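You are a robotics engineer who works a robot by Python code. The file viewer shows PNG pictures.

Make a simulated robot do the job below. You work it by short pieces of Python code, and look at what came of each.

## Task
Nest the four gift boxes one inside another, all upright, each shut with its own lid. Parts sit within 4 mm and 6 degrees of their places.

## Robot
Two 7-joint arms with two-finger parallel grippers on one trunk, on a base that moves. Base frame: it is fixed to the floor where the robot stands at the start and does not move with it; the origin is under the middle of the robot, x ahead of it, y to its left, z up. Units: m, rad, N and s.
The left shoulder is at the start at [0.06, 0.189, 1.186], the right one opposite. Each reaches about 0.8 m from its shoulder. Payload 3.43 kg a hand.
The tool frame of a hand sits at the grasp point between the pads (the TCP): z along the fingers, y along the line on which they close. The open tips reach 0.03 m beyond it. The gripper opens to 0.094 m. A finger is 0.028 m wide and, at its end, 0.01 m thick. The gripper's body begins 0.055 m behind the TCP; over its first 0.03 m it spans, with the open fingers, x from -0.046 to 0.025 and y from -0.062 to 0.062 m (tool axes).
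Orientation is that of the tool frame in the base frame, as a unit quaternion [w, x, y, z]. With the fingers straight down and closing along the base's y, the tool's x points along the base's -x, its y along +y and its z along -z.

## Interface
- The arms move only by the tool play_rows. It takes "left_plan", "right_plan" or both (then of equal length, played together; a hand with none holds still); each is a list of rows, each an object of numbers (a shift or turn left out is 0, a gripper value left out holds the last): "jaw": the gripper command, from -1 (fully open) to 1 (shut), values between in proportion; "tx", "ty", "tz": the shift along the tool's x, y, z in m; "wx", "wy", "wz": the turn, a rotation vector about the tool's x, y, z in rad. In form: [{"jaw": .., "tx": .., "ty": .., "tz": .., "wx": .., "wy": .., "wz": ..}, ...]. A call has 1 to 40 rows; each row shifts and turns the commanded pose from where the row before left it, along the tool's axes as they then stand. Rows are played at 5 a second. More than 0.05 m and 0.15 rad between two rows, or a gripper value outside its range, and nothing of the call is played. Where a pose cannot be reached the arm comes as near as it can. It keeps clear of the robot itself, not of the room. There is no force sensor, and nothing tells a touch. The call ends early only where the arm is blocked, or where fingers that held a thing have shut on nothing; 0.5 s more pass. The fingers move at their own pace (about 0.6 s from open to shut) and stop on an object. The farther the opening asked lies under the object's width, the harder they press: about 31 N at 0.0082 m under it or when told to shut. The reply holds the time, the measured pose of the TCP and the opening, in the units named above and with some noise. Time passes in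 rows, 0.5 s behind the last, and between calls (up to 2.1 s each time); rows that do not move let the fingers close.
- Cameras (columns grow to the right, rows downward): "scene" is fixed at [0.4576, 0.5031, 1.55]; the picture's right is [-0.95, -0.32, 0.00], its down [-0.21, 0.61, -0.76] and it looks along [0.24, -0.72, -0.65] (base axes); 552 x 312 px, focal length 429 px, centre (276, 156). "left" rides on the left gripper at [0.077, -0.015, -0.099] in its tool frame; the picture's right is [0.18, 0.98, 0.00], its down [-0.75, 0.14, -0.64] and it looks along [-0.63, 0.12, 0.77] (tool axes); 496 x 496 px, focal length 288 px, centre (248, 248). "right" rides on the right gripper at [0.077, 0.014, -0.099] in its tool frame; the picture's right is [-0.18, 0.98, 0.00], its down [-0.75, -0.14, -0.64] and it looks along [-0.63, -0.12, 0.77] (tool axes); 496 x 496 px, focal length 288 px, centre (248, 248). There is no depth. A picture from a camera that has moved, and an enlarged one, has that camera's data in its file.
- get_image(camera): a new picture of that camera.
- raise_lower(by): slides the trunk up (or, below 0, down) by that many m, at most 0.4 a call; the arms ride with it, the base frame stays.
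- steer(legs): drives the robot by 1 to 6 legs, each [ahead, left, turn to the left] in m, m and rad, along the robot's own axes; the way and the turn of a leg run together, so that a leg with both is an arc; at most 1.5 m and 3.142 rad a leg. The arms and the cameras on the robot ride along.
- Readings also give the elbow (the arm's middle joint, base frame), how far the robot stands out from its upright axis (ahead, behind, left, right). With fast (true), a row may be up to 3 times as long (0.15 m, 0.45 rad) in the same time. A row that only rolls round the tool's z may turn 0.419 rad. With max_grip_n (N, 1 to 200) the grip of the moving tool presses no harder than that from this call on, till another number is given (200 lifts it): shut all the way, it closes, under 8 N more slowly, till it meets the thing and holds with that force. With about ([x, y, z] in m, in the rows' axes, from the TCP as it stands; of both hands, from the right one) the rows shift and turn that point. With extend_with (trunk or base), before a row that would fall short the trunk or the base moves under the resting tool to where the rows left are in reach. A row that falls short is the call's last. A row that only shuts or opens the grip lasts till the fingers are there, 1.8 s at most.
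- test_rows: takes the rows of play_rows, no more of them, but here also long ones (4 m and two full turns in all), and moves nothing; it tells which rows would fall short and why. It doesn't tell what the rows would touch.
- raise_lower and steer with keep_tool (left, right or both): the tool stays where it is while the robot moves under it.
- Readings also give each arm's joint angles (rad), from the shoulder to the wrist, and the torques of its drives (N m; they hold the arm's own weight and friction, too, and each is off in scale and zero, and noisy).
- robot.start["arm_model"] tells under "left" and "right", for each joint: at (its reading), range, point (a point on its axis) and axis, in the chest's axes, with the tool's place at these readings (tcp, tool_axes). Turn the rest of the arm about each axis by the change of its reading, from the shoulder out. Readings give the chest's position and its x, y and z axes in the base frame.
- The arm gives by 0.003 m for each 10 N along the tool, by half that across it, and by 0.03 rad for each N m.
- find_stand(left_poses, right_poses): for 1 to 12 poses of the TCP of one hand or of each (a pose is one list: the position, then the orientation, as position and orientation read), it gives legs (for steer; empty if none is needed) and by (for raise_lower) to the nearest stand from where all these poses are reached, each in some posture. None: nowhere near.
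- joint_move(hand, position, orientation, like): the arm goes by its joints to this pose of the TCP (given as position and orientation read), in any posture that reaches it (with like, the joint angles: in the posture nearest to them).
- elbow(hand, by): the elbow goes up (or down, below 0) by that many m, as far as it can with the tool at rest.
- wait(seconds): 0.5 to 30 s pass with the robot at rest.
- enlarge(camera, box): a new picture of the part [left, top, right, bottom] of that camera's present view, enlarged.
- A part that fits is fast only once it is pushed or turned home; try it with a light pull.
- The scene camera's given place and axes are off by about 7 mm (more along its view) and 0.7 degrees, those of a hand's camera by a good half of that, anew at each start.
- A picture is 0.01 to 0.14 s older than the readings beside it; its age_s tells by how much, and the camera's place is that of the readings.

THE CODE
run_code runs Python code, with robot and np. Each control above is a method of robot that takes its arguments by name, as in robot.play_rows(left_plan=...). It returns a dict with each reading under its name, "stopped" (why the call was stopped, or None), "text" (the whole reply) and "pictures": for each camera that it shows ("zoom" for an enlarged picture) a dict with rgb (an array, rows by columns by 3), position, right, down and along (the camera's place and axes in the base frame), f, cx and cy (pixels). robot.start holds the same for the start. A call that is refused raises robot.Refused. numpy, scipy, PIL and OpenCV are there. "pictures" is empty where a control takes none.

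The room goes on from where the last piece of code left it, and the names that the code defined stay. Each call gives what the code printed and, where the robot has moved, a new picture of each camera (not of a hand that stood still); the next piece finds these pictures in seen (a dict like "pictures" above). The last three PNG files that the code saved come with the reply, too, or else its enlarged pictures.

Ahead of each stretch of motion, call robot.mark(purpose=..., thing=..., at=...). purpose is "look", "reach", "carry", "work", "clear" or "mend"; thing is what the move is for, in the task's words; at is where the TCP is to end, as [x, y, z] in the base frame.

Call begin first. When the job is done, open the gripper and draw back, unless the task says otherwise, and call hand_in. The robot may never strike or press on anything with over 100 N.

Request:
begin()

```text
The code runs in /workdir/runs/start0.
time: 0.0
left_position: [0.3375, 0.0952, 1.1615]
left_orientation: [0.001, 0.0, 1.0, -0.001]
left_grip_width: 0.0941
left_joint angles: [-0.326, -0.051, 0.206, 2.032, 0.002, 0.955, 0.326]
left_joint torques: [0.29, -6.63, -7.11, -4.62, 0.01, -0.01, 0.02]
left_elbow: [0.1052, 0.1722, 1.4956]
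right_position: [0.302, -0.177, 1.1092]
right_orientation: [0.0, 0.0, 1.0, 0.0]
right_grip_width: 0.0939
right_joint angles: [-0.051, -0.188, 0.372, 2.217, 0.0, 0.742, 0.051]
right_joint torques: [0.15, -5.18, -6.31, -4.65, -0.01, 0.01, 0.02]
right_elbow: [0.0915, -0.1884, 1.4917]
trunk travel left (down, up): [-0.758, 0.232]
robot x, y, heading: [0.0019, 0.0002, 0.001]
stands out: [0.386, 0.23, 0.272, 0.258]
chest position: [0.0009, 0.0005, 1.1859]
chest axes: [[1.0, 0.0, -0.0006], [0.0, 1.0, 0.0002], [0.0006, -0.0002, 1.0]]
at 0 s; pictures: scene, right, left
```

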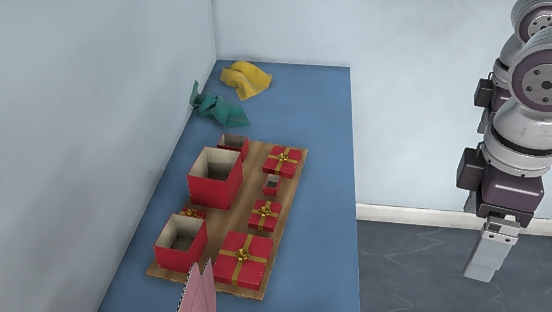

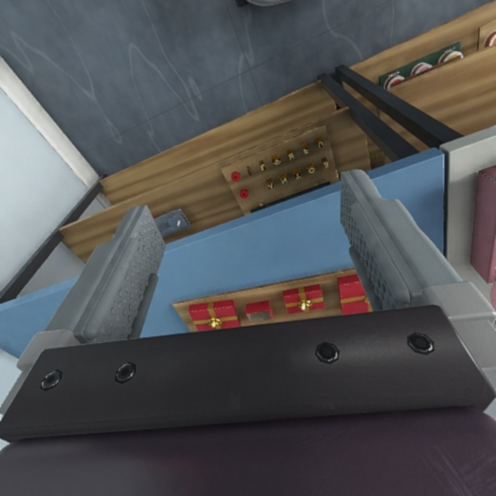

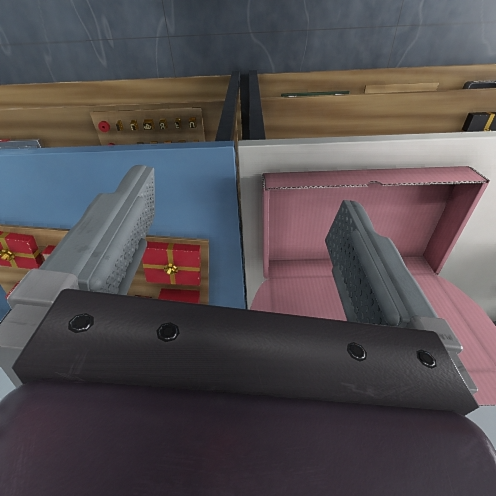

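```python
import json
print(robot.start.keys())
print(robot.start['text'])
print(json.dumps(robot.start['arm_model'],default=lambda o:np.array(o).tolist()))
for k,p in robot.start['pictures'].items():
    print(k,{a:b for a,b in p.items() if a!='rgb'})
r=robot.enlarge(camera='scene',box=[130,120,330,310])
print({a:b for a,b in r['pictures']['zoom'].items() if a!='rgb'}, r['pictures']['zoom']['rgb'].shape)
print([x for x in dir(robot) if not x.startswith('_')])
```

```text
dict_keys(['stopped', 'text', 'time', 'left_position', 'left_orientation', 'left_grip_width', 'left_joint angles', 'left_joint torques', 'left_elbow', 'right_position', 'right_orientation', 'right_grip_width', 'right_joint angles', 'right_joint torques', 'right_elbow', 'trunk travel left (down, up)', 'robot x, y, heading', 'stands out', 'chest position', 'chest axes', 'pictures', 'arm_model'])
time: 0.0
left_position: [0.3375, 0.0952, 1.1615]
left_orientation: [0.001, 0.0, 1.0, -0.001]
left_grip_width: 0.0941
left_joint angles: [-0.326, -0.051, 0.206, 2.032, 0.002, 0.955, 0.326]
left_joint torques: [0.29, -6.63, -7.11, -4.62, 0.01, -0.01, 0.02]
left_elbow: [0.1052, 0.1722, 1.4956]
right_position: [0.302, -0.177, 1.1092]
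right_orientation: [0.0, 0.0, 1.0, 0.0]
right_grip_width: 0.0939
right_joint angles: [-0.051, -0.188, 0.372, 2.217, 0.0, 0.742, 0.051]
right_joint torques: [0.15, -5.18, -6.31, -4.65, -0.01, 0.01, 0.02]
right_elbow: [0.0915, -0.1884, 1.4917]
trunk travel left (down, up): [-0.758, 0.232]
robot x, y, heading: [0.0019, 0.0002, 0.001]
stands out: [0.386, 0.23, 0.272, 0.258]
chest position: [0.0009, 0.0005, 1.1859]
chest axes: [[1.0, 0.0, -0.0006], [0.0, 1.0, 0.0002], [0.0006, -0.0002, 1.0]]
{"left": {"at": [-0.32707, -0.05061, 0.20508, 2.03156, 0.00105, 0.95435, 0.32638], "range": [[-2.25147, 2.25147], [-0.31416, 2.70526], [-0.45379, 1.65806], [0.03491, 2.56563], [-2.86234, 2.86234], [-2.00713, 0.95993], [-3.00197, 3.00197]], "point": [[0.0594, 0.189, -0.0996], [0.0593, 0.189, 0.0004], [0.0516, 0.1917, 0.159], [0.1071, 0.1728, 0.3105], [0.193, 0.1437, 0.289], [0.3353, 0.0954, 0.1829], [0.3354, 0.0953, 0.1129]], "axis": [[-0.0006, 0.0002, 1.0], [0.3213, 0.947, 0.0], [0.3213, 0.947, 0.0], [0.3213, 0.947, 0.0], [-0.7737, 0.2625, 0.5766], [0.3208, 0.9472, -0.0008], [-0.0016, 0.0014, 1.0]], "slides": [false, false, false, false, false, false, false], "tcp": [0.3356, 0.0951, -0.0221], "tool_axes": [[-1.0, 0.0002, -0.0016], [0.0002, 1.0, -0.0014], [0.0016, -0.0014, -1.0]]}, "right": {"at": [-0.04992, -0.18937, 0.3721, 2.21674, -0.00052, 0.74211, 0.05009], "range": [[-2.25147, 2.25147], [-0.31416, 2.70526], [-0.45379, 1.65806], [0.03491, 2.56563], [-2.86234, 2.86234], [-2.00713, 0.95993], [-3.00197, 3.00197]], "point": [[0.0594, -0.1886, -0.0995], [0.0593, -0.1886, 0.0005], [0.0294, -0.1901, 0.1564], [0.0922, -0.1869, 0.3062], [0.1762, -0.1827, 0.2659], [0.3004, -0.1766, 0.1304], [0.3004, -0.1766, 0.0604]], "axis": [[0.0006, -0.0002, -1.0], [-0.0499, 0.9988, -0.0002], [-0.0499, 0.9988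, -0.0002], [-0.0499, 0.9988, -0.0002], [0.6754, 0.0336, -0.7367], [-0.0502, 0.9987, -0.0005], [0.0005, -0.0005, -1.0]], "slides": [false, false, false, false, false, false, false], "tcp": [0.3005, -0.1767, -0.0746], "tool_axes": [[-1.0, -0.0001, -0.0005], [-0.0001, 1.0, -0.0005], [0.0005, -0.0005, -1.0]]}}
scene {'position': array([0.4576, 0.5031, 1.55  ]), 'right': array([-0.9483, -0.3174,  0.    ]), 'down': array([-0.2055,  0.6139, -0.7622]), 'along': array([ 0.2419, -0.7228, -0.6473]), 'f': 428.6, 'cx': 276.0, 'cy': 156.0, 'age_s': 0.025}
right {'position': array([ 0.2246, -0.163 ,  1.2086]), 'right': array([ 1.828e-01,  9.831e-01, -2.000e-04]), 'down': array([ 0.7543, -0.1401,  0.6414]), 'along': array([ 0.6305, -0.1175, -0.7672]), 'f': 288.4, 'cx': 248.0, 'cy': 248.0, 'age_s': 0.036}
left {'position': array([0.2596, 0.0813, 1.2614]), 'right': array([-0.1841,  0.9829, -0.0011]), 'down': array([0.7524, 0.1416, 0.6433]), 'along': array([ 0.6324,  0.1176, -0.7656]), 'f': 288.4, 'cx': 248.0, 'cy': 248.0, 'age_s': 0.05}
{'position': array([0.4576, 0.5031, 1.55  ]), 'right': array([-0.9483, -0.3174,  0.    ]), 'down': array([-0.2055,  0.6139, -0.7622]), 'along': array([ 0.2419, -0.7228, -0.6473]), 'f': 703.8, 'cx': 351.5, 'cy': 59.1, 'age_s': 0.025} (312, 552, 3)
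['Refused', 'start']
at 0 s; pictures: 002_zoom.png
```

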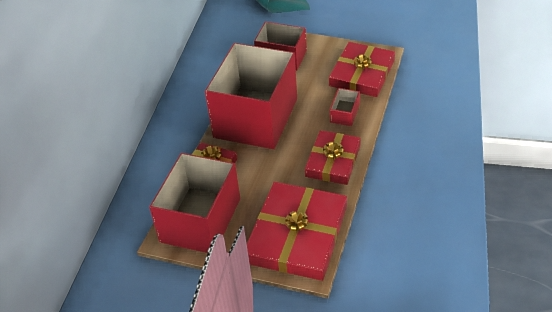

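```python
from PIL import Image, ImageDraw
import cv2
def mosaic(cam, box, s=6):
    W,H=(552,312) if cam=='scene' else (496,496)
    tw,th=W/s,H/s
    l,t,r_,b=box
    out=np.zeros((int((b-t)*s),int((r_-l)*s),3),np.float32); wt=np.zeros(out.shape[:2],np.float32)
    base=robot.get_image(camera=cam)['pictures'][cam]
    F=base['f']*s; CX=(base['cx']-l)*s; CY=(base['cy']-t)*s
    y=t
    while y<b:
        x=l
        while x<r_:
            x0=min(x,W-tw); y0=min(y,H-th)
            bx=[int(round(x0)),int(round(y0)),int(round(x0+tw)),int(round(y0+th))]
            z=robot.enlarge(camera=cam,box=bx)['pictures']['zoom']
            k=F/z['f']
            M=np.array([[k,0,CX-k*z['cx']+0.5*(k-1)],[0,k,CY-k*z['cy']+0.5*(k-1)]])
            im=cv2.warpAffine(z['rgb'].astype(np.float32),M,(out.shape[1],out.shape[0]),flags=cv2.INTER_LINEAR)
            m=cv2.warpAffine(np.ones(z['rgb'].shape[:2],np.float32),M,(out.shape[1],out.shape[0]),flags=cv2.INTER_LINEAR)
            out+=im; wt+=m
            x+=tw-2
        y+=th-2
    out=(out/np.maximum(wt,1e-6)[...,None]).clip(0,255).astype(np.uint8)
    d=dict(base); d.update(rgb=out,f=F,cx=CX,cy=CY)
    return d
S0=mosaic('scene',[136,124,316,308])
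Image.fromarray(S0['rgb']).save('s0.png')
print(S0['f'],S0['cx'],S0['cy'])
```

```text
2571.6000000000004 840.0 192.0
at 0 s; pictures: s0.png
```

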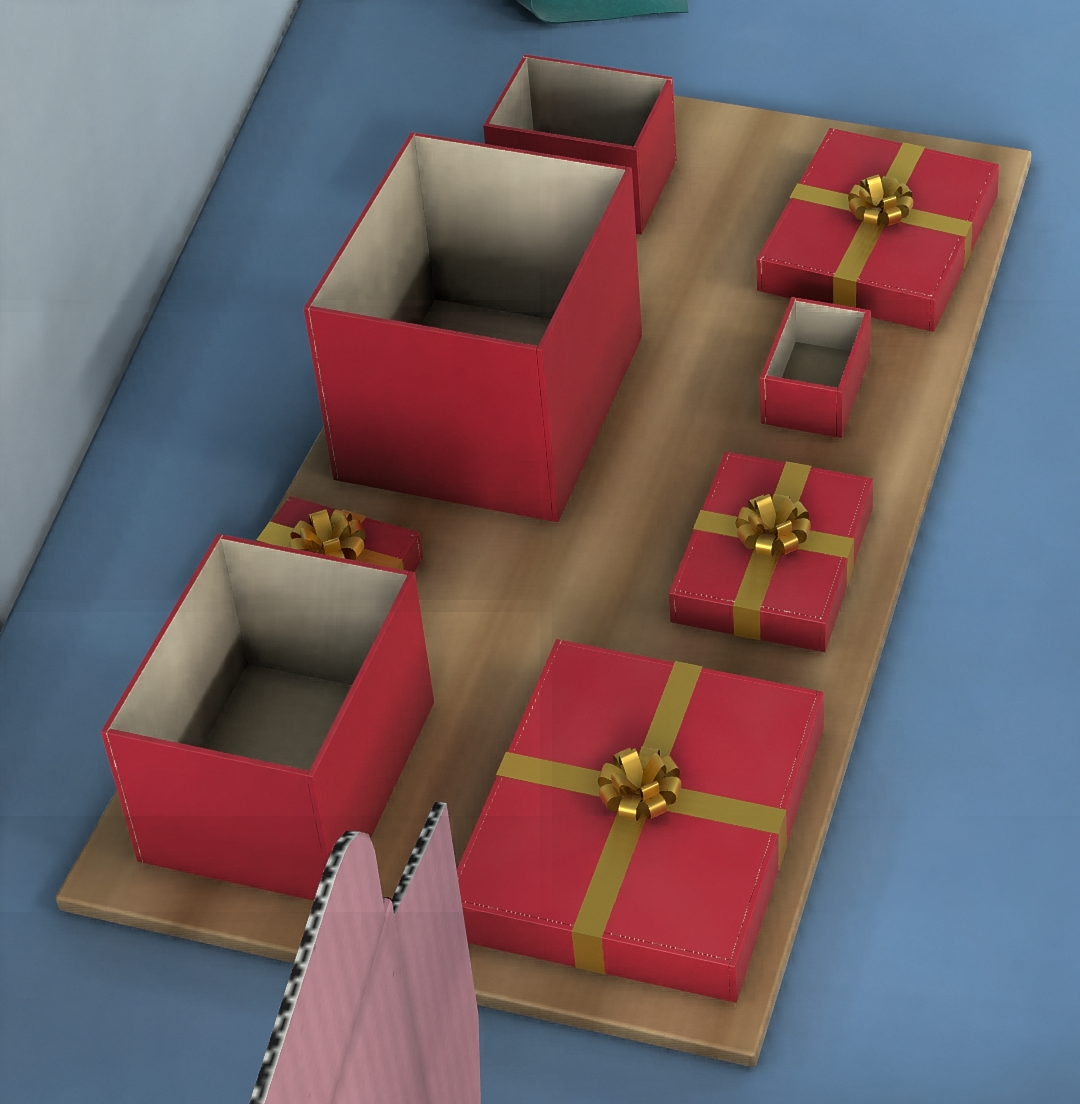

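```python
R0=mosaic('right',[165,255,385,340],s=5)
L0=mosaic('left',[0,215,220,310],s=5)
Image.fromarray(R0['rgb']).save('r0.png')
Image.fromarray(L0['rgb']).save('l0.png')
Sw=mosaic('scene',[0,0,552,312],s=2)
Image.fromarray(Sw['rgb']).save('sw.png')
for p in (R0,L0): print({a:b for a,b in p.items() if a!='rgb'})
```

```text
{'position': array([ 0.2246, -0.163 ,  1.2086]), 'right': array([ 1.828e-01,  9.831e-01, -2.000e-04]), 'down': array([ 0.7543, -0.1401,  0.6414]), 'along': array([ 0.6305, -0.1175, -0.7672]), 'f': 1442.0, 'cx': 415.0, 'cy': -35.0, 'age_s': 0.036}
{'position': array([0.2596, 0.0813, 1.2614]), 'right': array([-0.1841,  0.9829, -0.0011]), 'down': array([0.7524, 0.1416, 0.6433]), 'along': array([ 0.6324,  0.1176, -0.7656]), 'f': 1442.0, 'cx': 1240.0, 'cy': 165.0, 'age_s': 0.05}
at 0 s; pictures: r0.png, l0.png, sw.png
```

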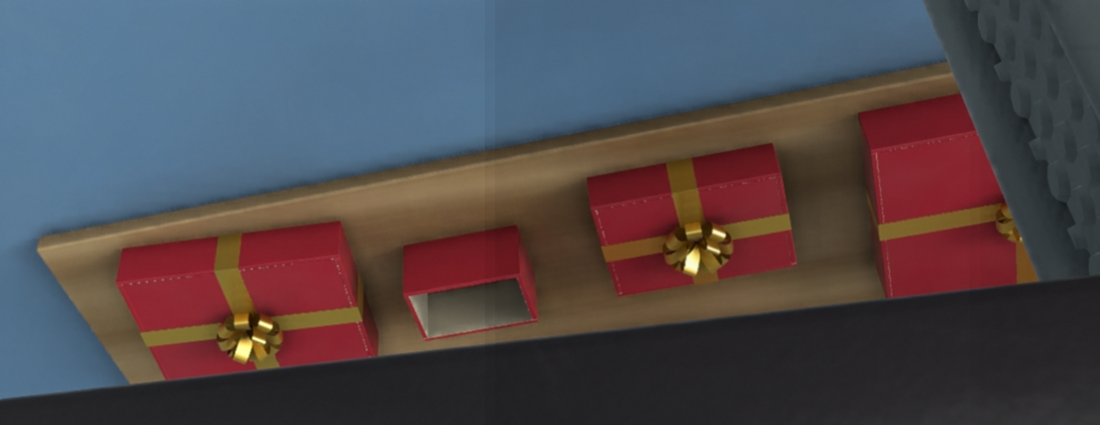

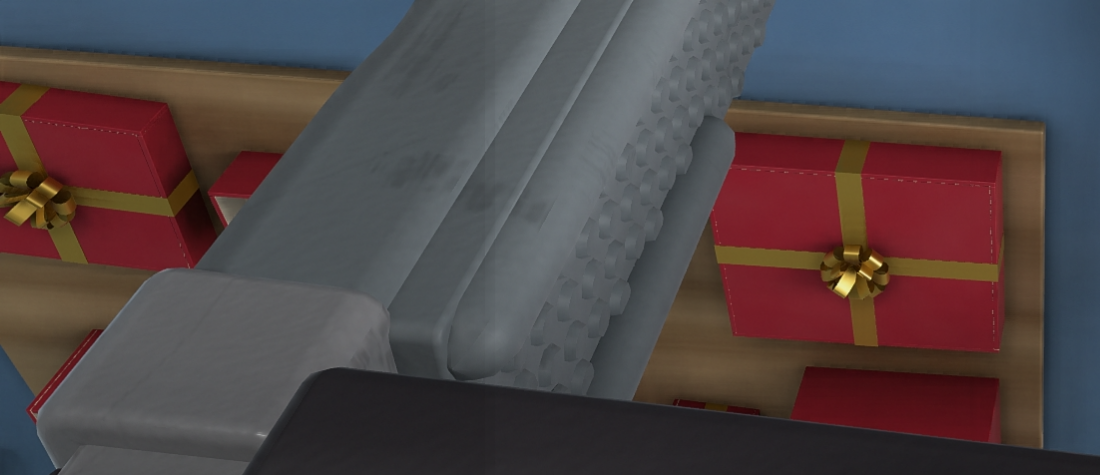

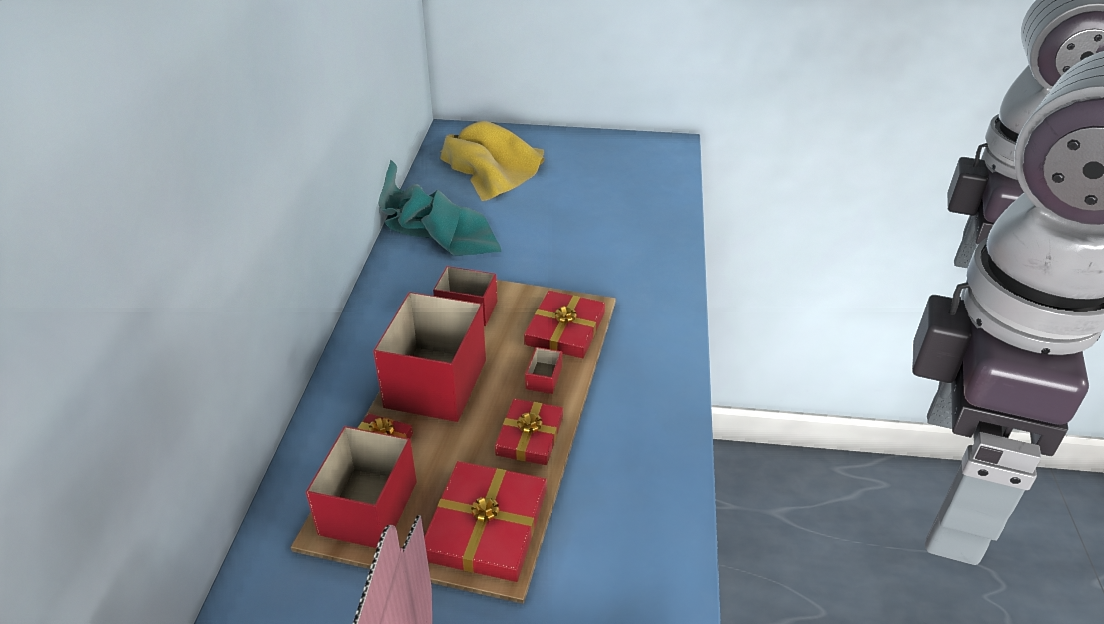

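```python
np.set_printoptions(precision=4,suppress=True,linewidth=150)
def ray(p,u,v):
    d=np.array(p['along'])+np.array(p['right'])*(u-p['cx'])/p['f']+np.array(p['down'])*(v-p['cy'])/p['f']
    return np.array(p['position']),d/np.linalg.norm(d)
def onz(p,u,v,z):
    o,d=ray(p,u,v); return o+d*(z-o[2])/d[2]
def proj(p,X):
    X=np.array(X,float)-np.array(p['position'])
    zz=X@np.array(p['along'])
    return np.stack([p['cx']+p['f']*(X@np.array(p['right']))/zz,p['cy']+p['f']*(X@np.array(p['down']))/zz],-1)
def tri(*obs):
    A=np.zeros((3,3));b=np.zeros(3);L=[]
    for p,u,v in obs:
        o,d=ray(p,u,v);M=np.eye(3)-np.outer(d,d);A+=M;b+=M@o;L.append((M,o))
    X=np.linalg.solve(A,b)
    return X,[round(float(np.linalg.norm(M@(X-o))),4) for M,o in L]
print('board near right',tri((S0,1031,151),(R0,38,247)))
print('board near left',tri((S0,756,1054),(L0,1045,132)))
print('lid4 top near left',tri((S0,737,966),(L0,1002,185)))
print('lid4 bottom near left',tri((S0,736,1001),(L0,1002,151)))
print('lid4 top near right',tri((S0,824,692),(R0,869,146)))
print('lid4 bow',tri((S0,640,770),(L0,856,277)))
print('lid2 top nl',tri((S0,828,620),(R0,781,172)))
print('lid2 top nr',tri((S0,873,478),(R0,591,206)))
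print('lid2 top fr',tri((S0,728,453),(R0,619,296)))
print('lid2 top fl',tri((S0,670,593),(R0,797,264)))
print('lid3 top nl',tri((S0,935,299),(R0,347,251),(L0,143,133)))
print('lid3 top nr',tri((S0,999,165),(R0,118,283)))
print('box1 top nl',tri((S0,842,390),(R0,519,275)))
print('box1 top nr',tri((S0,871,311),(R0,404,293),(L0,209,193)))
print('box1 top fr',tri((S0,792,297),(R0,425,341)))
print('box1 top fl',tri((S0,761,375),(R0,538,320)))
```

```text
board near right (array([ 0.6701, -0.4038,  0.8036]), [0.0126, 0.0126])
board near left (array([0.6323, 0.0749, 0.7987]), [0.0071, 0.0071])
lid4 top near left (array([0.6429, 0.0611, 0.8231]), [0.0067, 0.0067])
lid4 bottom near left (array([0.6451, 0.0587, 0.799 ]), [0.0073, 0.0073])
lid4 top near right (array([ 0.6565, -0.0599,  0.8184]), [0.0101, 0.0101])
lid4 bow (array([0.6977, 0.0057, 0.8319]), [0.0057, 0.0057])
lid2 top nl (array([ 0.6662, -0.0935,  0.8173]), [0.0104, 0.0104])
lid2 top nr (array([ 0.6727, -0.1691,  0.8167]), [0.0111, 0.0111])
lid2 top fr (array([ 0.731 , -0.1632,  0.8181]), [0.0115, 0.0115])
lid2 top fl (array([ 0.7266, -0.0881,  0.8165]), [0.0104, 0.0104])
lid3 top nl (array([ 0.6778, -0.2704,  0.8245]), [0.0125, 0.0087, 0.0042])
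lid3 top nr (array([ 0.6759, -0.3667,  0.8232]), [0.0128, 0.0128])
box1 top nl (array([ 0.6962, -0.202 ,  0.828 ]), [0.0116, 0.0116])
box1 top nr (array([ 0.6999, -0.2499,  0.8304]), [0.0135, 0.0102, 0.004])
box1 top fr (array([ 0.7328, -0.2477,  0.8285]), [0.0117, 0.0117])
box1 top fl (array([ 0.7292, -0.1989,  0.8279]), [0.0107, 0.0107])
at 0 s; pictures: none, as the robot has not moved
```

```python
from scipy.optimize import least_squares
from scipy.spatial.transform import Rotation as Rot
def corr(p,c):
    # c: shift (3) and turn (3) in the camera's own axes
    Rm=np.stack([p['right'],p['down'],p['along']],1)
    U,_,Vt=np.linalg.svd(Rm);Rm=U@Vt
    R2=Rm@Rot.from_rotvec(c[3:6]).as_matrix()
    q=dict(p);q.update(position=np.array(p['position'])+Rm@c[:3],right=R2[:,0],down=R2[:,1],along=R2[:,2]);return q
SG={'nl':(-1,1),'nr':(-1,-1),'fl':(1,1),'fr':(1,-1)}
def corner(o,name,z0):
    x,y,a,dx,dy,h=o
    sx,sy=SG[name[1:]]
    c,s=np.cos(a),np.sin(a)
    return np.array([x+c*sx*dx/2-s*sy*dy/2,y+s*sx*dx/2+c*sy*dy/2,z0+(h if name[0]=='t' else 0)])
obs0={
'b4':{'S':dict(tfl=(305,307),tnl=(539,348),tnr=(630,166),tfr=(413,132),bfl=(334,479),bnl=(557,521),bnr=(642,340))},
'b3':{'S':dict(tfl=(103,730),tnl=(311,775),tnr=(415,572),tfr=(220,535),bfl=(138,861),bnr=(434,703)),'L':dict(bnl=(999,379),bnr=(806,367))},
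'b2':{'S':dict(tfl=(484,124),tnl=(636,149),tnr=(674,78),tfr=(524,55),bnl=(641,233),bnr=(677,162)),'L':dict(tnr=(27,411),bnr=(93,330))},
'b1':{'S':dict(tfl=(761,375),tnl=(842,390),tnr=(871,311),tfr=(792,297),bfl=(761,423),bnl=(842,437),bnr=(870,357)),'R':dict(tnl=(519,275),tnr=(404,293),tfr=(425,341),tfl=(538,320),bnr=(403,245),bnl=(517,226)),'L':dict(tnr=(209,193),bnr=(240,151))},
'l3':{'S':dict(tfl=(757,258),tnl=(935,299),tnr=(999,165),tfr=(831,128),bfl=(757,290),bnl=(933,331),bnr=(997,197)),'R':dict(tnl=(339,254),tnr=(118,283),bnr=(122,249),bnl=(341,222)),'L':dict(tnl=(143,133),bnl=(167,103))},
'l2':{'S':dict(tfl=(670,593),tnl=(828,620),tnr=(873,478),tfr=(728,453),bfl=(671,622),bnl=(826,651),bnr=(872,508)),'R':dict(tnl=(781,172),tnr=(591,206),tfr=(619,296),tfl=(797,264),bnr=(587,178),bnl=(773,144))},
'l4':{'S':dict(tnl=(737,966),tnr=(824,692),tfr=(558,640),bnl=(736,1001),bnr=(822,728)),'R':dict(tnr=(869,146),bnr=(859,113)),'L':dict(tnl=(1002,185),bnl=(1002,151),tfl=(1000,351),tfr=(733,335))},
'bd':{'S':dict(bnr=(1031,151),bnl=(756,1054),bfl=(57,896),tnl=(755,1067),tfl=(58,908)),'R':dict(bnr=(38,247),tnr=(39,237)),'L':dict(bnl=(1045,132),tnl=(1045,121))},
}
init={'b4':(.85,-.15,0,.1,.117,.11),'b3':(.85,.03,0,.08,.094,.08),'b2':(.85,-.3,0,.07,.055,.055),'b1':(.71,-.22,0,.033,.048,.03),
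'l3':(.72,-.32,0,.083,.097,.02),'l2':(.7,-.13,0,.06,.076,.02),'l4':(.7,0,0,.106,.122,.02),'bd':(.78,-.15,0,.28,.48,-.008)}
names=list(init)
P0={'S':S0,'R':R0,'L':L0}
def unpack(v):
    return {'S':v[0:6],'R':v[6:12],'L':v[12:18]},v[18],{n:v[19+6*i:25+6*i] for i,n in enumerate(names)}
def res(v,verbose=False):
    C,z0,O=unpack(v);r=[]
    Q={k:corr(P0[k],C[k]) for k in C}
    for n in names:
        for k,d in obs0[n].items():
            for cn,uv in d.items():
                e=proj(Q[k],corner(O[n],cn,z0))-np.array(uv)
                if verbose and np.linalg.norm(e)>2.5: print(n,k,cn,e)
                r+=list(e/1.2)
    r+=list(C['S']/np.array([.005,.005,.009,.009,.009,.009]))
    for k in 'RL': r+=list(C[k]/np.array([.003,.003,.005,.005,.005,.005]))
    return np.array(r)
v0=np.concatenate([np.zeros(18),[.8]]+[init[n] for n in names])
sol=least_squares(res,v0,loss='soft_l1',f_scale=2)
C,z0,O=unpack(sol.x);res(sol.x,True)
print(C,z0,sol.cost)
for n in names: print(n,O[n],np.degrees(O[n][2]))
```

```text
l2 S tnl [-2.1174  2.3198]
l4 R tnr [1.4684 2.569 ]
l4 L tnl [-5.3406 -2.7063]
{'S': array([-0.0024,  0.0006,  0.0035,  0.017 , -0.0058, -0.0089]), 'R': array([ 0.0007, -0.0016,  0.0006,  0.0038,  0.0019,  0.0018]), 'L': array([-0.001 ,  0.0009, -0.0037, -0.0003,  0.0007,  0.002 ])} 0.8041761833707917 51.53298354238974
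b4 [ 0.8443 -0.1754  0.0851  0.0936  0.1101  0.0933] 4.876342667024427
b3 [0.8314 0.021  0.0861 0.0736 0.0904 0.0701] 4.9328092057805115
b2 [ 0.866  -0.3216  0.0801  0.0706  0.0527  0.0481] 4.590765625081245
b1 [ 0.7214 -0.2297  0.0866  0.0339  0.0498  0.0259] 4.959016436506437
l3 [ 0.7263 -0.3277 -0.001   0.0802  0.0965  0.0182] -0.05477594629214463
l2 [ 0.7043 -0.1325  0.092   0.0599  0.0762  0.0162] 5.273524639693161
l4 [ 0.7046 -0.0005  0.0897  0.1003  0.1171  0.0196] 5.139318587951209
bd [ 0.7816 -0.1607  0.0896  0.2478  0.484  -0.007 ] 5.133282785963757
at 0 s; pictures: none, as the robot has not moved
```

```python
SF=mosaic('scene',[450,150,552,290])
Image.fromarray(SF['rgb']).save('sf.png')
RF=mosaic('right',[0,150,496,400],s=3)
Image.fromarray(RF['rgb']).save('rf.png')
LF=mosaic('left',[0,150,496,400],s=3)
Image.fromarray(LF['rgb']).save('lf.png')
```

```text
at 0 s; pictures: sf.png, rf.png, lf.png
```

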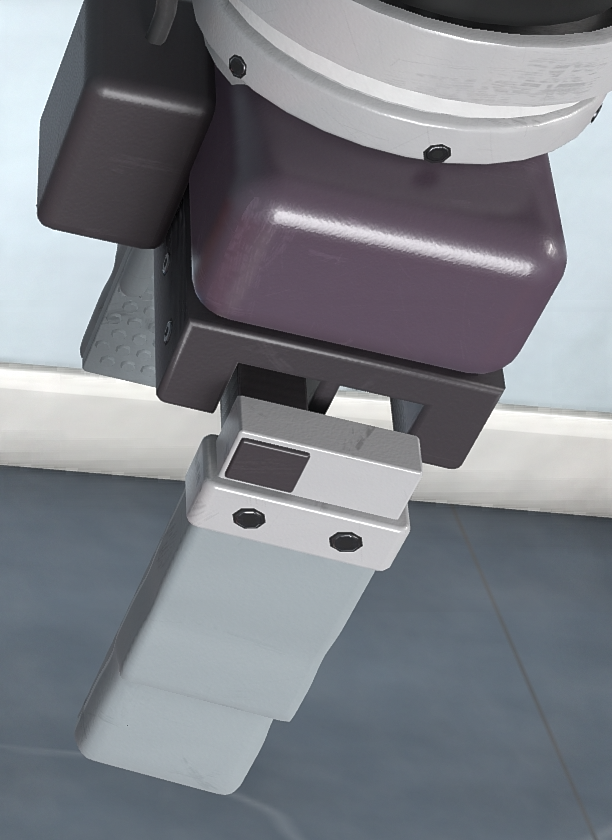

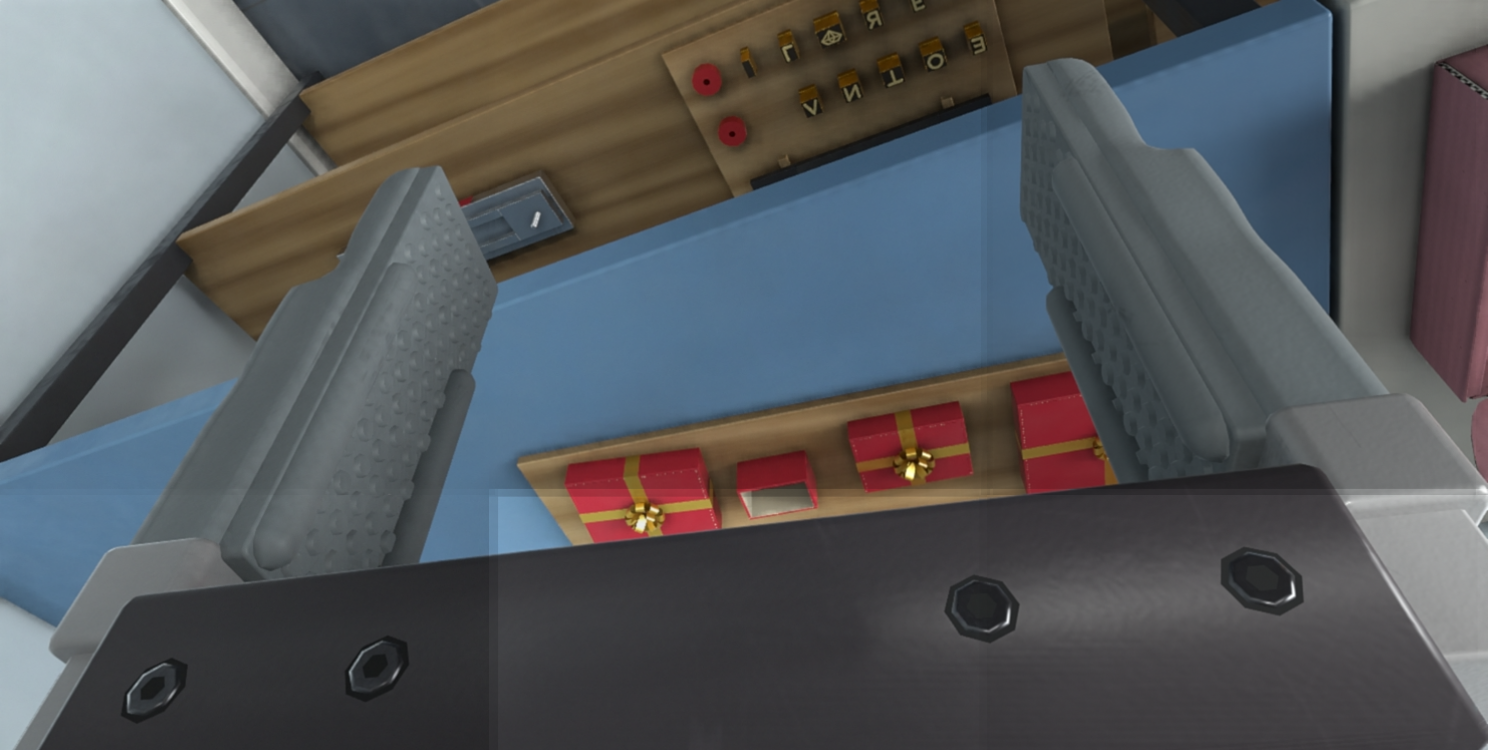

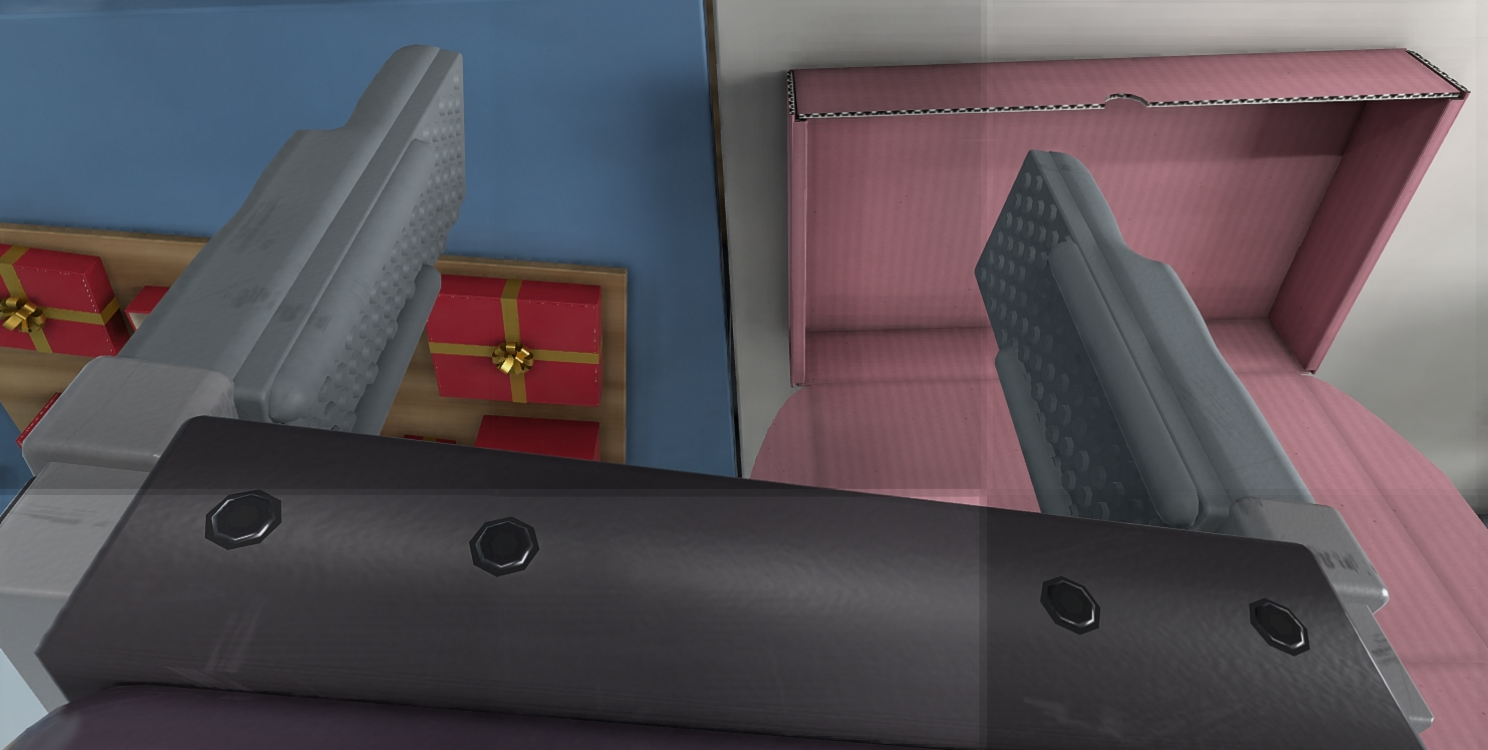

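```python
def Rq(q): return Rot.from_quat([q[1],q[2],q[3],q[0]]).as_matrix()
def qR(Rm):
    q=Rot.from_matrix(Rm).as_quat(); return [float(q[3]),float(q[0]),float(q[1]),float(q[2])]
def intool(p,pos,q):
    Rm=Rq(q);d=dict(p);d.update(position=Rm.T@(np.array(p['position'])-pos),right=Rm.T@p['right'],down=Rm.T@p['down'],along=Rm.T@p['along']);return d
st=robot.start
RT=intool(RF,np.array(st['right_position']),st['right_orientation'])
LT=intool(LF,np.array(st['left_position']),st['left_orientation'])
for T in (RT,LT): print({a:b for a,b in T.items() if a!='rgb'})
def onx(p,u,v,x):
    o,d=ray(p,u,v); return o+d*(x-o[0])/d[0]
for uv in [(1024,68),(1055,59),(1085,62),(1100,75),(1125,115),(1143,146),(1192,150),(1255,235),(1385,393),(1410,395),(1232,430),(1265,425),(440,167),(415,167),(392,175),(345,255),(330,275),(293,288),(135,542),(222,548)]:
    print(uv,onx(RT,*uv,0.014))
for uv in [(1021,215),(497,290)]: print(uv,onx(RT,*uv,-0.014))
print('left')
for uv in [(461,53),(440,49),(410,44),(395,52),(360,100),(346,127),(296,131),(245,200),(120,355),(1031,150),(1050,152),(1075,157),(1120,235),(1135,255),(1170,265)]:
    print(uv,onx(LT,*uv,0.014))
for uv in [(465,190),(975,272)]: print(uv,onx(LT,*uv,-0.014))
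for i in range(5):
    r=robot.get_image(camera='right'); print(r.keys() if i==0 else '', r.get('right_position'), r['pictures']['right']['position'],r['pictures']['right']['along'])
print(r['text'])
```

```text
{'position': array([ 0.0774,  0.014 , -0.0994]), 'right': array([-0.1828,  0.9831,  0.0002]), 'down': array([-0.7543, -0.1401, -0.6414]), 'along': array([-0.6305, -0.1175,  0.7672]), 'f': 865.1999999999999, 'cx': 744.0, 'cy': 294.0, 'age_s': 0.036}
{'position': array([ 0.0777, -0.0141, -0.1   ]), 'right': array([ 0.1841,  0.9829, -0.0012]), 'down': array([-0.7537,  0.1403, -0.6421]), 'along': array([-0.6309,  0.1191,  0.7666]), 'f': 865.1999999999999, 'cx': 744.0, 'cy': 294.0, 'age_s': 0.05}
(1024, 68) [0.014  0.0445 0.0209]
(1055, 59) [0.014  0.0493 0.0221]
(1085, 62) [0.014  0.053  0.0196]
(1100, 75) [0.014  0.0537 0.0151]
(1125, 115) [0.014  0.0533 0.0034]
(1143, 146) [ 0.014   0.0529 -0.0045]
(1192, 150) [ 0.014   0.0579 -0.007 ]
(1255, 235) [ 0.014   0.0576 -0.0246]
(1385, 393) [ 0.014   0.0582 -0.0478]
(1410, 395) [ 0.014   0.06   -0.0483]
(1232, 430) [ 0.014   0.0449 -0.0498]
(1265, 425) [ 0.014   0.0476 -0.0497]
(440, 167) [ 0.014  -0.0476  0.0205]
(415, 167) [ 0.014  -0.0523  0.0219]
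(392, 175) [ 0.014  -0.0558  0.0205]
(345, 255) [ 0.014  -0.0559 -0.0009]
(330, 275) [ 0.014  -0.0564 -0.0053]
(293, 288) [ 0.014  -0.0612 -0.0071]
(135, 542) [ 0.014  -0.061  -0.0479]
(222, 548) [ 0.014  -0.0503 -0.0499]
(1021, 215) [-0.014   0.045   0.0223]
(497, 290) [-0.014  -0.0492  0.0231]
left
(461, 53) [ 0.014  -0.0461  0.0252]
(440, 49) [ 0.014  -0.0492  0.0253]
(410, 44) [ 0.014  -0.0537  0.0253]
(395, 52) [ 0.014  -0.0549  0.022 ]
(360, 100) [ 0.014  -0.0549  0.0067]
(346, 127) [ 0.014  -0.0543 -0.0005]
(296, 131) [ 0.014  -0.0595 -0.0032]
(245, 200) [ 0.014  -0.0591 -0.0186]
(120, 355) [ 0.014  -0.0593 -0.0437]
(1031, 150) [0.014  0.0464 0.0251]
(1050, 152) [0.014  0.0498 0.0256]
(1075, 157) [0.014  0.0542 0.0253]
(1120, 235) [0.014  0.0544 0.0033]
(1135, 255) [ 0.014   0.055  -0.0014]
(1170, 265) [ 0.014   0.0599 -0.0026]
(465, 190) [-0.014  -0.0469  0.0291]
(975, 272) [-0.014   0.0475  0.0275]
dict_keys(['stopped', 'text', 'taken', 'pictures']) None [ 0.2246 -0.163   1.2086] [ 0.6305 -0.1175 -0.7672]
 None [ 0.2246 -0.163   1.2086] [ 0.6305 -0.1175 -0.7672]
 None [ 0.2246 -0.163   1.2086] [ 0.6305 -0.1175 -0.7672]
 None [ 0.2246 -0.163   1.2086] [ 0.6305 -0.1175 -0.7672]
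 None [ 0.2246 -0.163   1.2086] [ 0.6305 -0.1175 -0.7672]
taken
at 0 s; pictures: none, as the robot has not moved
```

```python
Sc=corr(st['pictures']['scene'],C['S']);Rc=corr(st['pictures']['right'],C['R']);Lc=corr(st['pictures']['left'],C['L'])
zt=z0-0.007
print('table edge',onz(Sc,350,67,zt),onz(Sc,359.5,311,zt),onz(Sc,216,60,zt),onz(Sc,97,311,zt))
print(onz(Rc,443,153,zt),onz(Rc,166,252,zt),onz(Lc,233,146,zt),onz(Lc,0,155,zt),onz(Lc,240,147,zt),onz(Lc,495,140,zt))
print('base bit',[onz(Rc,270,6,z) for z in (0.05,0.15,0.3)])
S0c=corr(S0,C['S'])
print('l1',onz(S0c,289,497,z0+.014),onz(S0c,420,533,z0+.014),onz(S0c,422,560,z0),onz(S0c,328,528,z0+.026))
L0c=corr(L0,C['L']);print(onz(L0c,676,400,z0),onz(L0c,761,409,z0))
print('pink',onz(Lc,264,278,zt),[onz(S0c,440,803,z) for z in (.95,1,1.05)])
def Rpsi(psi):
    c,s=np.cos(psi),np.sin(psi); return np.array([[-c,-s,0],[-s,c,0],[0,0,-1.]])
def pose(x,y,z,deg): return [x,y,z]+qR(Rpsi(np.radians(deg)))
poses=[pose(.721,-.23,.845,95),pose(.866,-.322,.845,5),pose(.866,-.322,.96,95),pose(.84,-.07,.85,95),pose(.84,-.07,.98,95),pose(.831,.021,.87,5),pose(.831,.021,1.01,5),pose(.844,-.175,1.01,5),pose(.726,-.328,.85,0),pose(.704,0,.85,5),pose(.704,-.13,.85,5)]
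print(robot.find_stand(right_poses=poses))
Image.fromarray(mosaic('right',[0,0,496,310],s=2)['rgb']).save('a.png')
```

```text
table edge [ 0.6687 -0.9439  0.7972] [0.4532 0.0266 0.7972] [ 1.1596 -0.8301  0.7972] [0.9276 0.1917 0.7972]
[0.4345 0.0878 0.7972] [ 0.5396 -0.3757  0.7972] [0.4351 0.0884 0.7972] [ 0.5209 -0.2908  0.7972] [0.4346 0.0999 0.7972] [0.3483 0.5023 0.7972]
base bit [array([ 0.2304, -0.0918,  0.05  ]), array([ 0.2298, -0.0979,  0.15  ]), array([ 0.229, -0.107,  0.3  ])]
l1 [ 0.8906 -0.0905  0.8182] [ 0.8338 -0.0901  0.8182] [ 0.8339 -0.0889  0.8042] [ 0.8617 -0.0712  0.8302]
[ 0.8344 -0.0897  0.8042] [ 0.8337 -0.0494  0.8042]
pink [0.7272 0.2055 0.7972] [array([0.7146, 0.109 , 0.95  ]), array([0.6933, 0.1418, 1.    ]), array([0.6721, 0.1747, 1.05  ])]
{'stopped': None, 'text': 'legs: [[0.225, -0.225, 0.0], [0.0, 0.0, 1.571]]\nby: 0.0', 'legs': [[0.225, -0.225, 0.0], [0.0, 0.0, 1.571]], 'by': 0.0, 'pictures': {}}
at 0 s; pictures: scene, a.png
```

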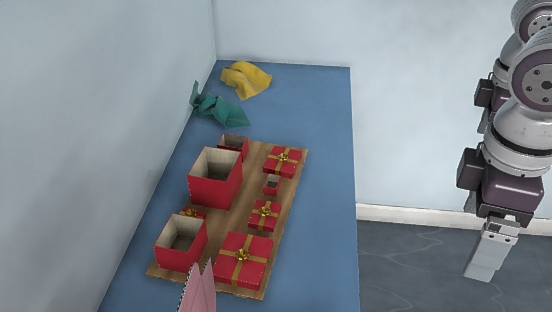

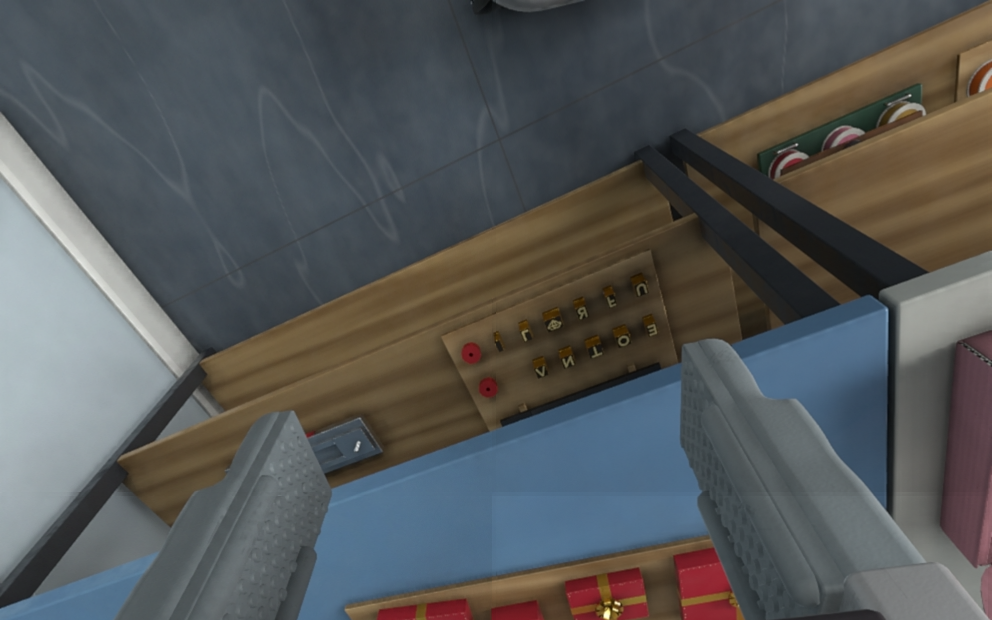

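```python
print('legs/shelf',[onz(Rc,322,76,z) for z in (0,0.1)],[onz(Rc,100,178,z) for z in (0,0.1)])
th=np.radians(102.7);goal=np.array([0.244,-0.314]);n_=np.array([0.976,0.22])
d=goal-0.08*n_
A=np.array([[np.sin(th),-(1-np.cos(th))],[1-np.cos(th),np.sin(th)]])/th
a,l=np.linalg.solve(A,d)
robot.mark(purpose='reach',thing='smallest gift box',at=[0.721,-0.23,0.845])
r=robot.steer(legs=[[float(a),float(l),float(th)]])
print(r['text'])
x,y,h=r['robot x, y, heading']
e=goal-np.array([x,y]);eb=np.array([[np.cos(h),np.sin(h)],[-np.sin(h),np.cos(h)]])@e
print(eb,th-h)
if r['stopped'] is None and np.linalg.norm(e)<0.12:
    r=robot.steer(legs=[[float(eb[0]),float(eb[1]),float(th-h)]])
    print(r['text'])
last=r
```

```text
legs/shelf [array([0.4589, 0.071 , 0.    ]), array([0.4395, 0.0516, 0.1   ])] [array([ 0.6809, -0.925 ,  0.    ]), array([ 0.643 , -0.8618,  0.1   ])]
time: 5.7
left_position: [0.2641, 0.1267, 1.1619]
left_orientation: [0.0, -0.174, 0.985, 0.001]
left_grip_width: 0.0941
left_joint angles: [-0.326, -0.049, 0.204, 2.03, 0.002, 0.955, 0.326]
left_joint torques: [0.21, -6.41, -7.05, -4.33, 0.01, -0.04, 0.02]
left_elbow: [0.022, 0.1207, 1.4972]
right_position: [0.3227, -0.1394, 1.1105]
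right_orientation: [-0.001, -0.175, 0.985, 0.0]
right_grip_width: 0.0939
right_joint angles: [-0.049, -0.188, 0.372, 2.217, 0.0, 0.742, 0.049]
right_joint torques: [0.18, -5.03, -6.28, -4.52, 0.0, 0.02, 0.06]
right_elbow: [0.131, -0.2222, 1.4903]
trunk travel left (down, up): [-0.758, 0.232]
robot x, y, heading: [-0.0191, -0.0795, 0.352]
stands out: [0.387, 0.261, 0.272, 0.258]
chest position: [-0.0195, -0.0794, 1.186]
chest axes: [[0.9392, 0.3434, -0.0006], [-0.3434, 0.9392, 0.0002], [0.0006, 0.0, 1.0]]
stopped in leg 1: the robot was blocked (the scanner: something stands in the base's way); the commanded pose is now the measured one
[ 0.1661 -0.3108] 1.4404531417981765
at 6 s; pictures: scene, right, left
```

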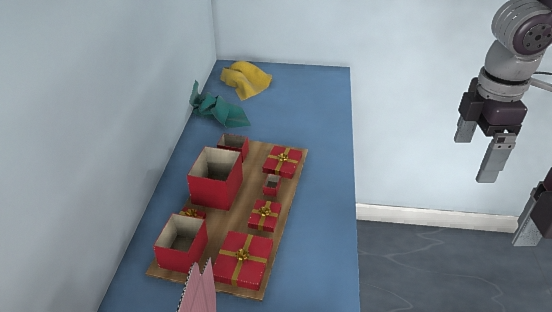

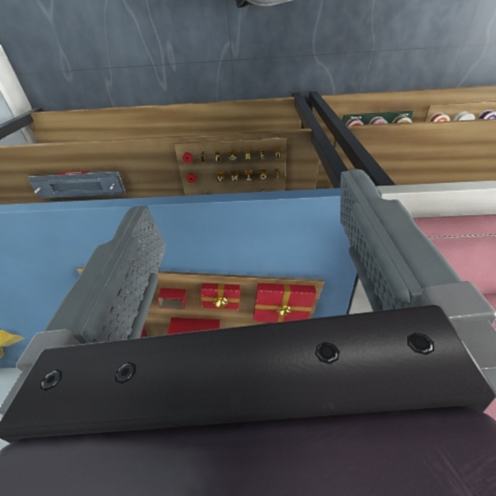

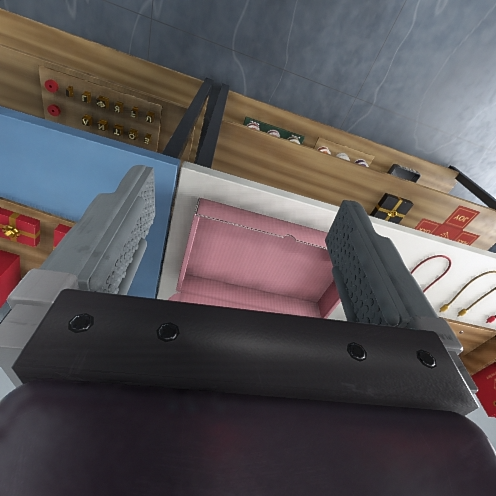

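```python
print('scene floor',[onz(Sc,u,v,0) for u,v in [(360,311),(551,311),(551,240),(360,222)]])
print('scene z .3',[onz(Sc,u,v,0.3) for u,v in [(360,311),(551,311),(551,240),(360,222)]])
print('right0',[onz(Rc,u,v,0) for u,v in [(0,0),(120,0),(495,0),(0,55)]])
print(robot.find_stand(right_poses=poses))
V=[]  # stored views for calibration
R1=mosaic('right',[140,255,340,345],s=5);L1=mosaic('left',[0,195,90,320],s=5)
Image.fromarray(R1['rgb']).save('r1.png');Image.fromarray(L1['rgb']).save('l1.png')
SF1=mosaic('scene',[440,0,552,260],s=4);Image.fromarray(SF1['rgb']).save('sf.png')
st1=last
```

```text
scene floor [array([ 0.4434, -0.479 ,  0.    ]), array([-0.2713, -0.7278,  0.    ]), array([-0.3223, -1.1244,  0.    ]), array([ 0.5292, -0.9437,  0.    ])]
scene z .3 [array([ 0.4467, -0.2889,  0.3   ]), array([-0.1294, -0.4894,  0.3   ]), array([-0.1705, -0.8091,  0.3   ]), array([ 0.5159, -0.6634,  0.3   ])]
right0 [array([ 0.0596, -0.9282,  0.    ]), array([ 0.1291, -0.5546,  0.    ]), array([0.3471, 0.6165, 0.    ]), array([ 0.1881, -1.0333,  0.    ])]
{'stopped': None, 'text': 'legs: [[0.15, -0.225, 0.0], [0.0, 0.0, 1.047]]\nby: 0.0', 'legs': [[0.15, -0.225, 0.0], [0.0, 0.0, 1.047]], 'by': 0.0, 'pictures': {}}
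at 6 s; pictures: scene, r1.png, l1.png, sf.png
```

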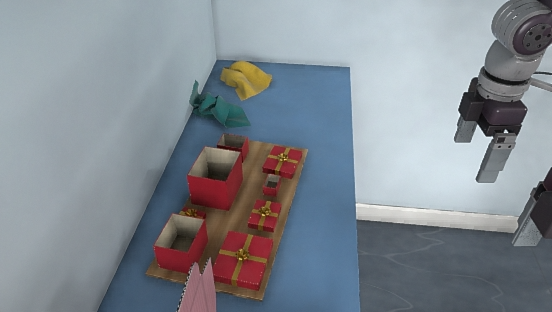

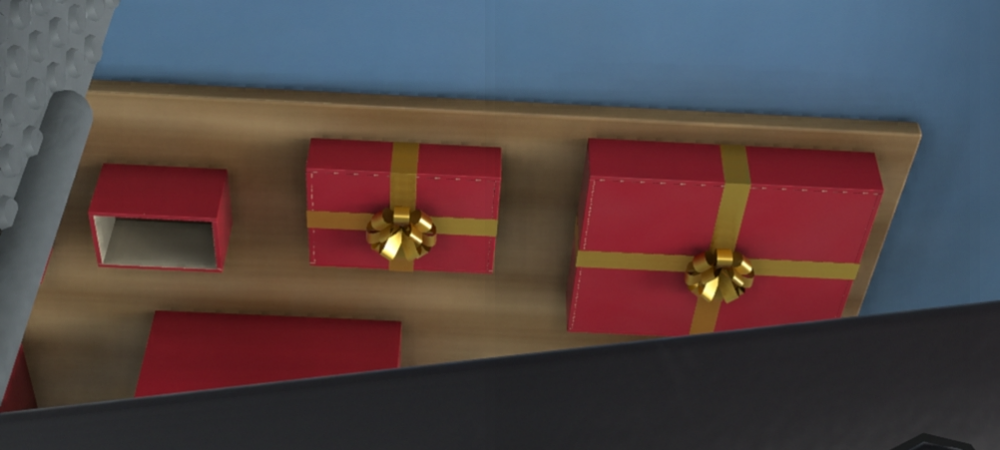

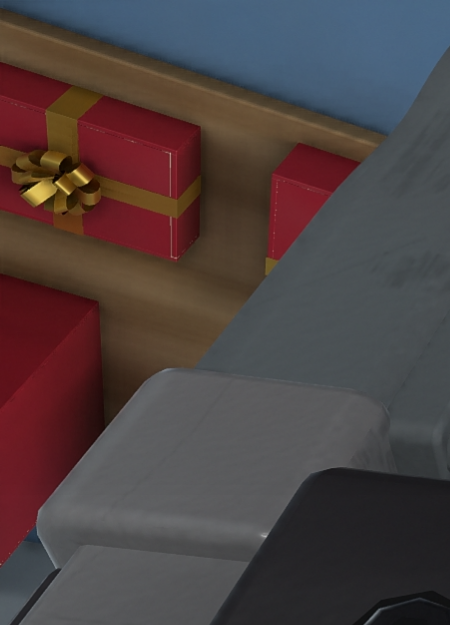

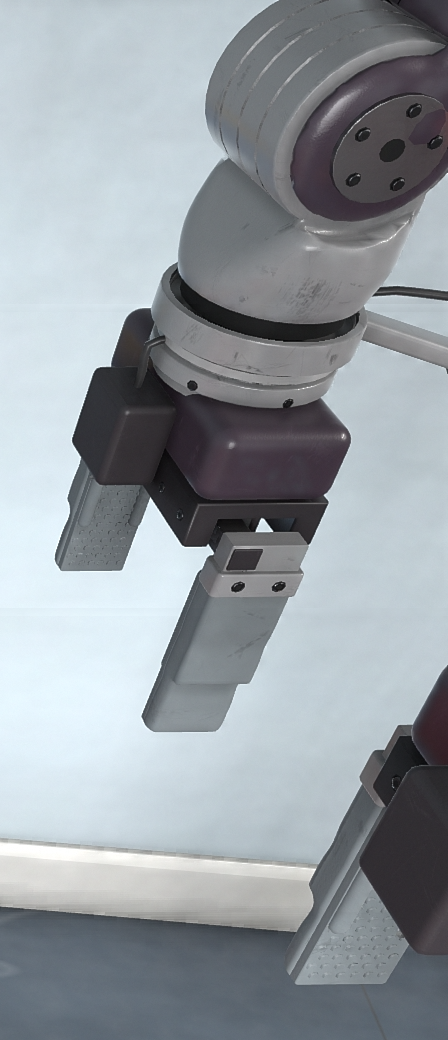

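```python
def leg_to(r,g,hd=None):
    x,y,h=r['robot x, y, heading']
    e=np.array(g)-np.array([x,y]);eb=np.array([[np.cos(h),np.sin(h)],[-np.sin(h),np.cos(h)]])@e
    return [float(eb[0]),float(eb[1]),0.0 if hd is None else float(hd-h)]
goal=np.array([0.235,-0.275])
robot.mark(purpose='reach',thing='smallest gift box',at=[0.721,-0.23,0.845])
r=robot.steer(legs=[leg_to(last,goal-0.075*n_),[0,0,float(th-last['robot x, y, heading'][2])]])
print(r['text'])
if r['stopped'] is None:
    r=robot.steer(legs=[leg_to(r,goal,th)])
    print(r['text'])
last=r
```

```text
time: 11.0
left_position: [-0.0067, 0.02, 1.1616]
left_orientation: [-0.001, 0.781, -0.625, 0.001]
left_grip_width: 0.0941
left_joint angles: [-0.326, -0.049, 0.204, 2.03, 0.002, 0.955, 0.325]
left_joint torques: [-0.06, -6.33, -7.21, -4.33, -0.03, 0.0, 0.07]
left_elbow: [-0.033, -0.2214, 1.4955]
right_position: [0.266, 0.0448, 1.1097]
right_orientation: [0.0, 0.782, -0.624, 0.001]
right_grip_width: 0.0939
right_joint angles: [-0.049, -0.188, 0.372, 2.217, 0.0, 0.742, 0.049]
right_joint torques: [0.4, -5.43, -6.24, -4.37, 0.01, -0.01, 0.01]
right_elbow: [0.3216, -0.1579, 1.4914]
trunk travel left (down, up): [-0.758, 0.232]
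robot x, y, heading: [0.1614, -0.2882, 1.789]
stands out: [0.387, 0.263, 0.272, 0.264]
chest position: [0.1596, -0.2867, 1.1855]
chest axes: [[-0.2203, 0.9754, -0.0006], [-0.9754, -0.2203, 0.0], [-0.0001, 0.0006, 1.0]]
time: 12.6
left_position: [0.0623, 0.0327, 1.1625]
left_orientation: [0.001, 0.782, -0.623, 0.0]
left_grip_width: 0.0941
left_joint angles: [-0.326, -0.049, 0.204, 2.03, 0.0, 0.955, 0.326]
left_joint torques: [0.58, -6.5, -6.88, -4.25, 0.06, 0.0, -0.06]
left_elbow: [0.0383, -0.2087, 1.4939]
right_position: [0.3344, 0.0581, 1.1099]
right_orientation: [0.0, 0.783, -0.622, 0.0]
right_grip_width: 0.0939
right_joint angles: [-0.049, -0.188, 0.374, 2.217, 0.0, 0.742, 0.047]
right_joint torques: [-0.15, -5.05, -6.23, -4.66, -0.04, 0.02, 0.08]
right_elbow: [0.3901, -0.1439, 1.4922]
trunk travel left (down, up): [-0.758, 0.232]
robot x, y, heading: [0.2286, -0.2729, 1.803]
stands out: [0.386, 0.262, 0.271, 0.265]
chest position: [0.2299, -0.2748, 1.1855]
chest axes: [[-0.2241, 0.9746, -0.0005], [-0.9746, -0.2241, 0.0004], [0.0003, 0.0006, 1.0]]
at 13 s; pictures: scene, right, left
```

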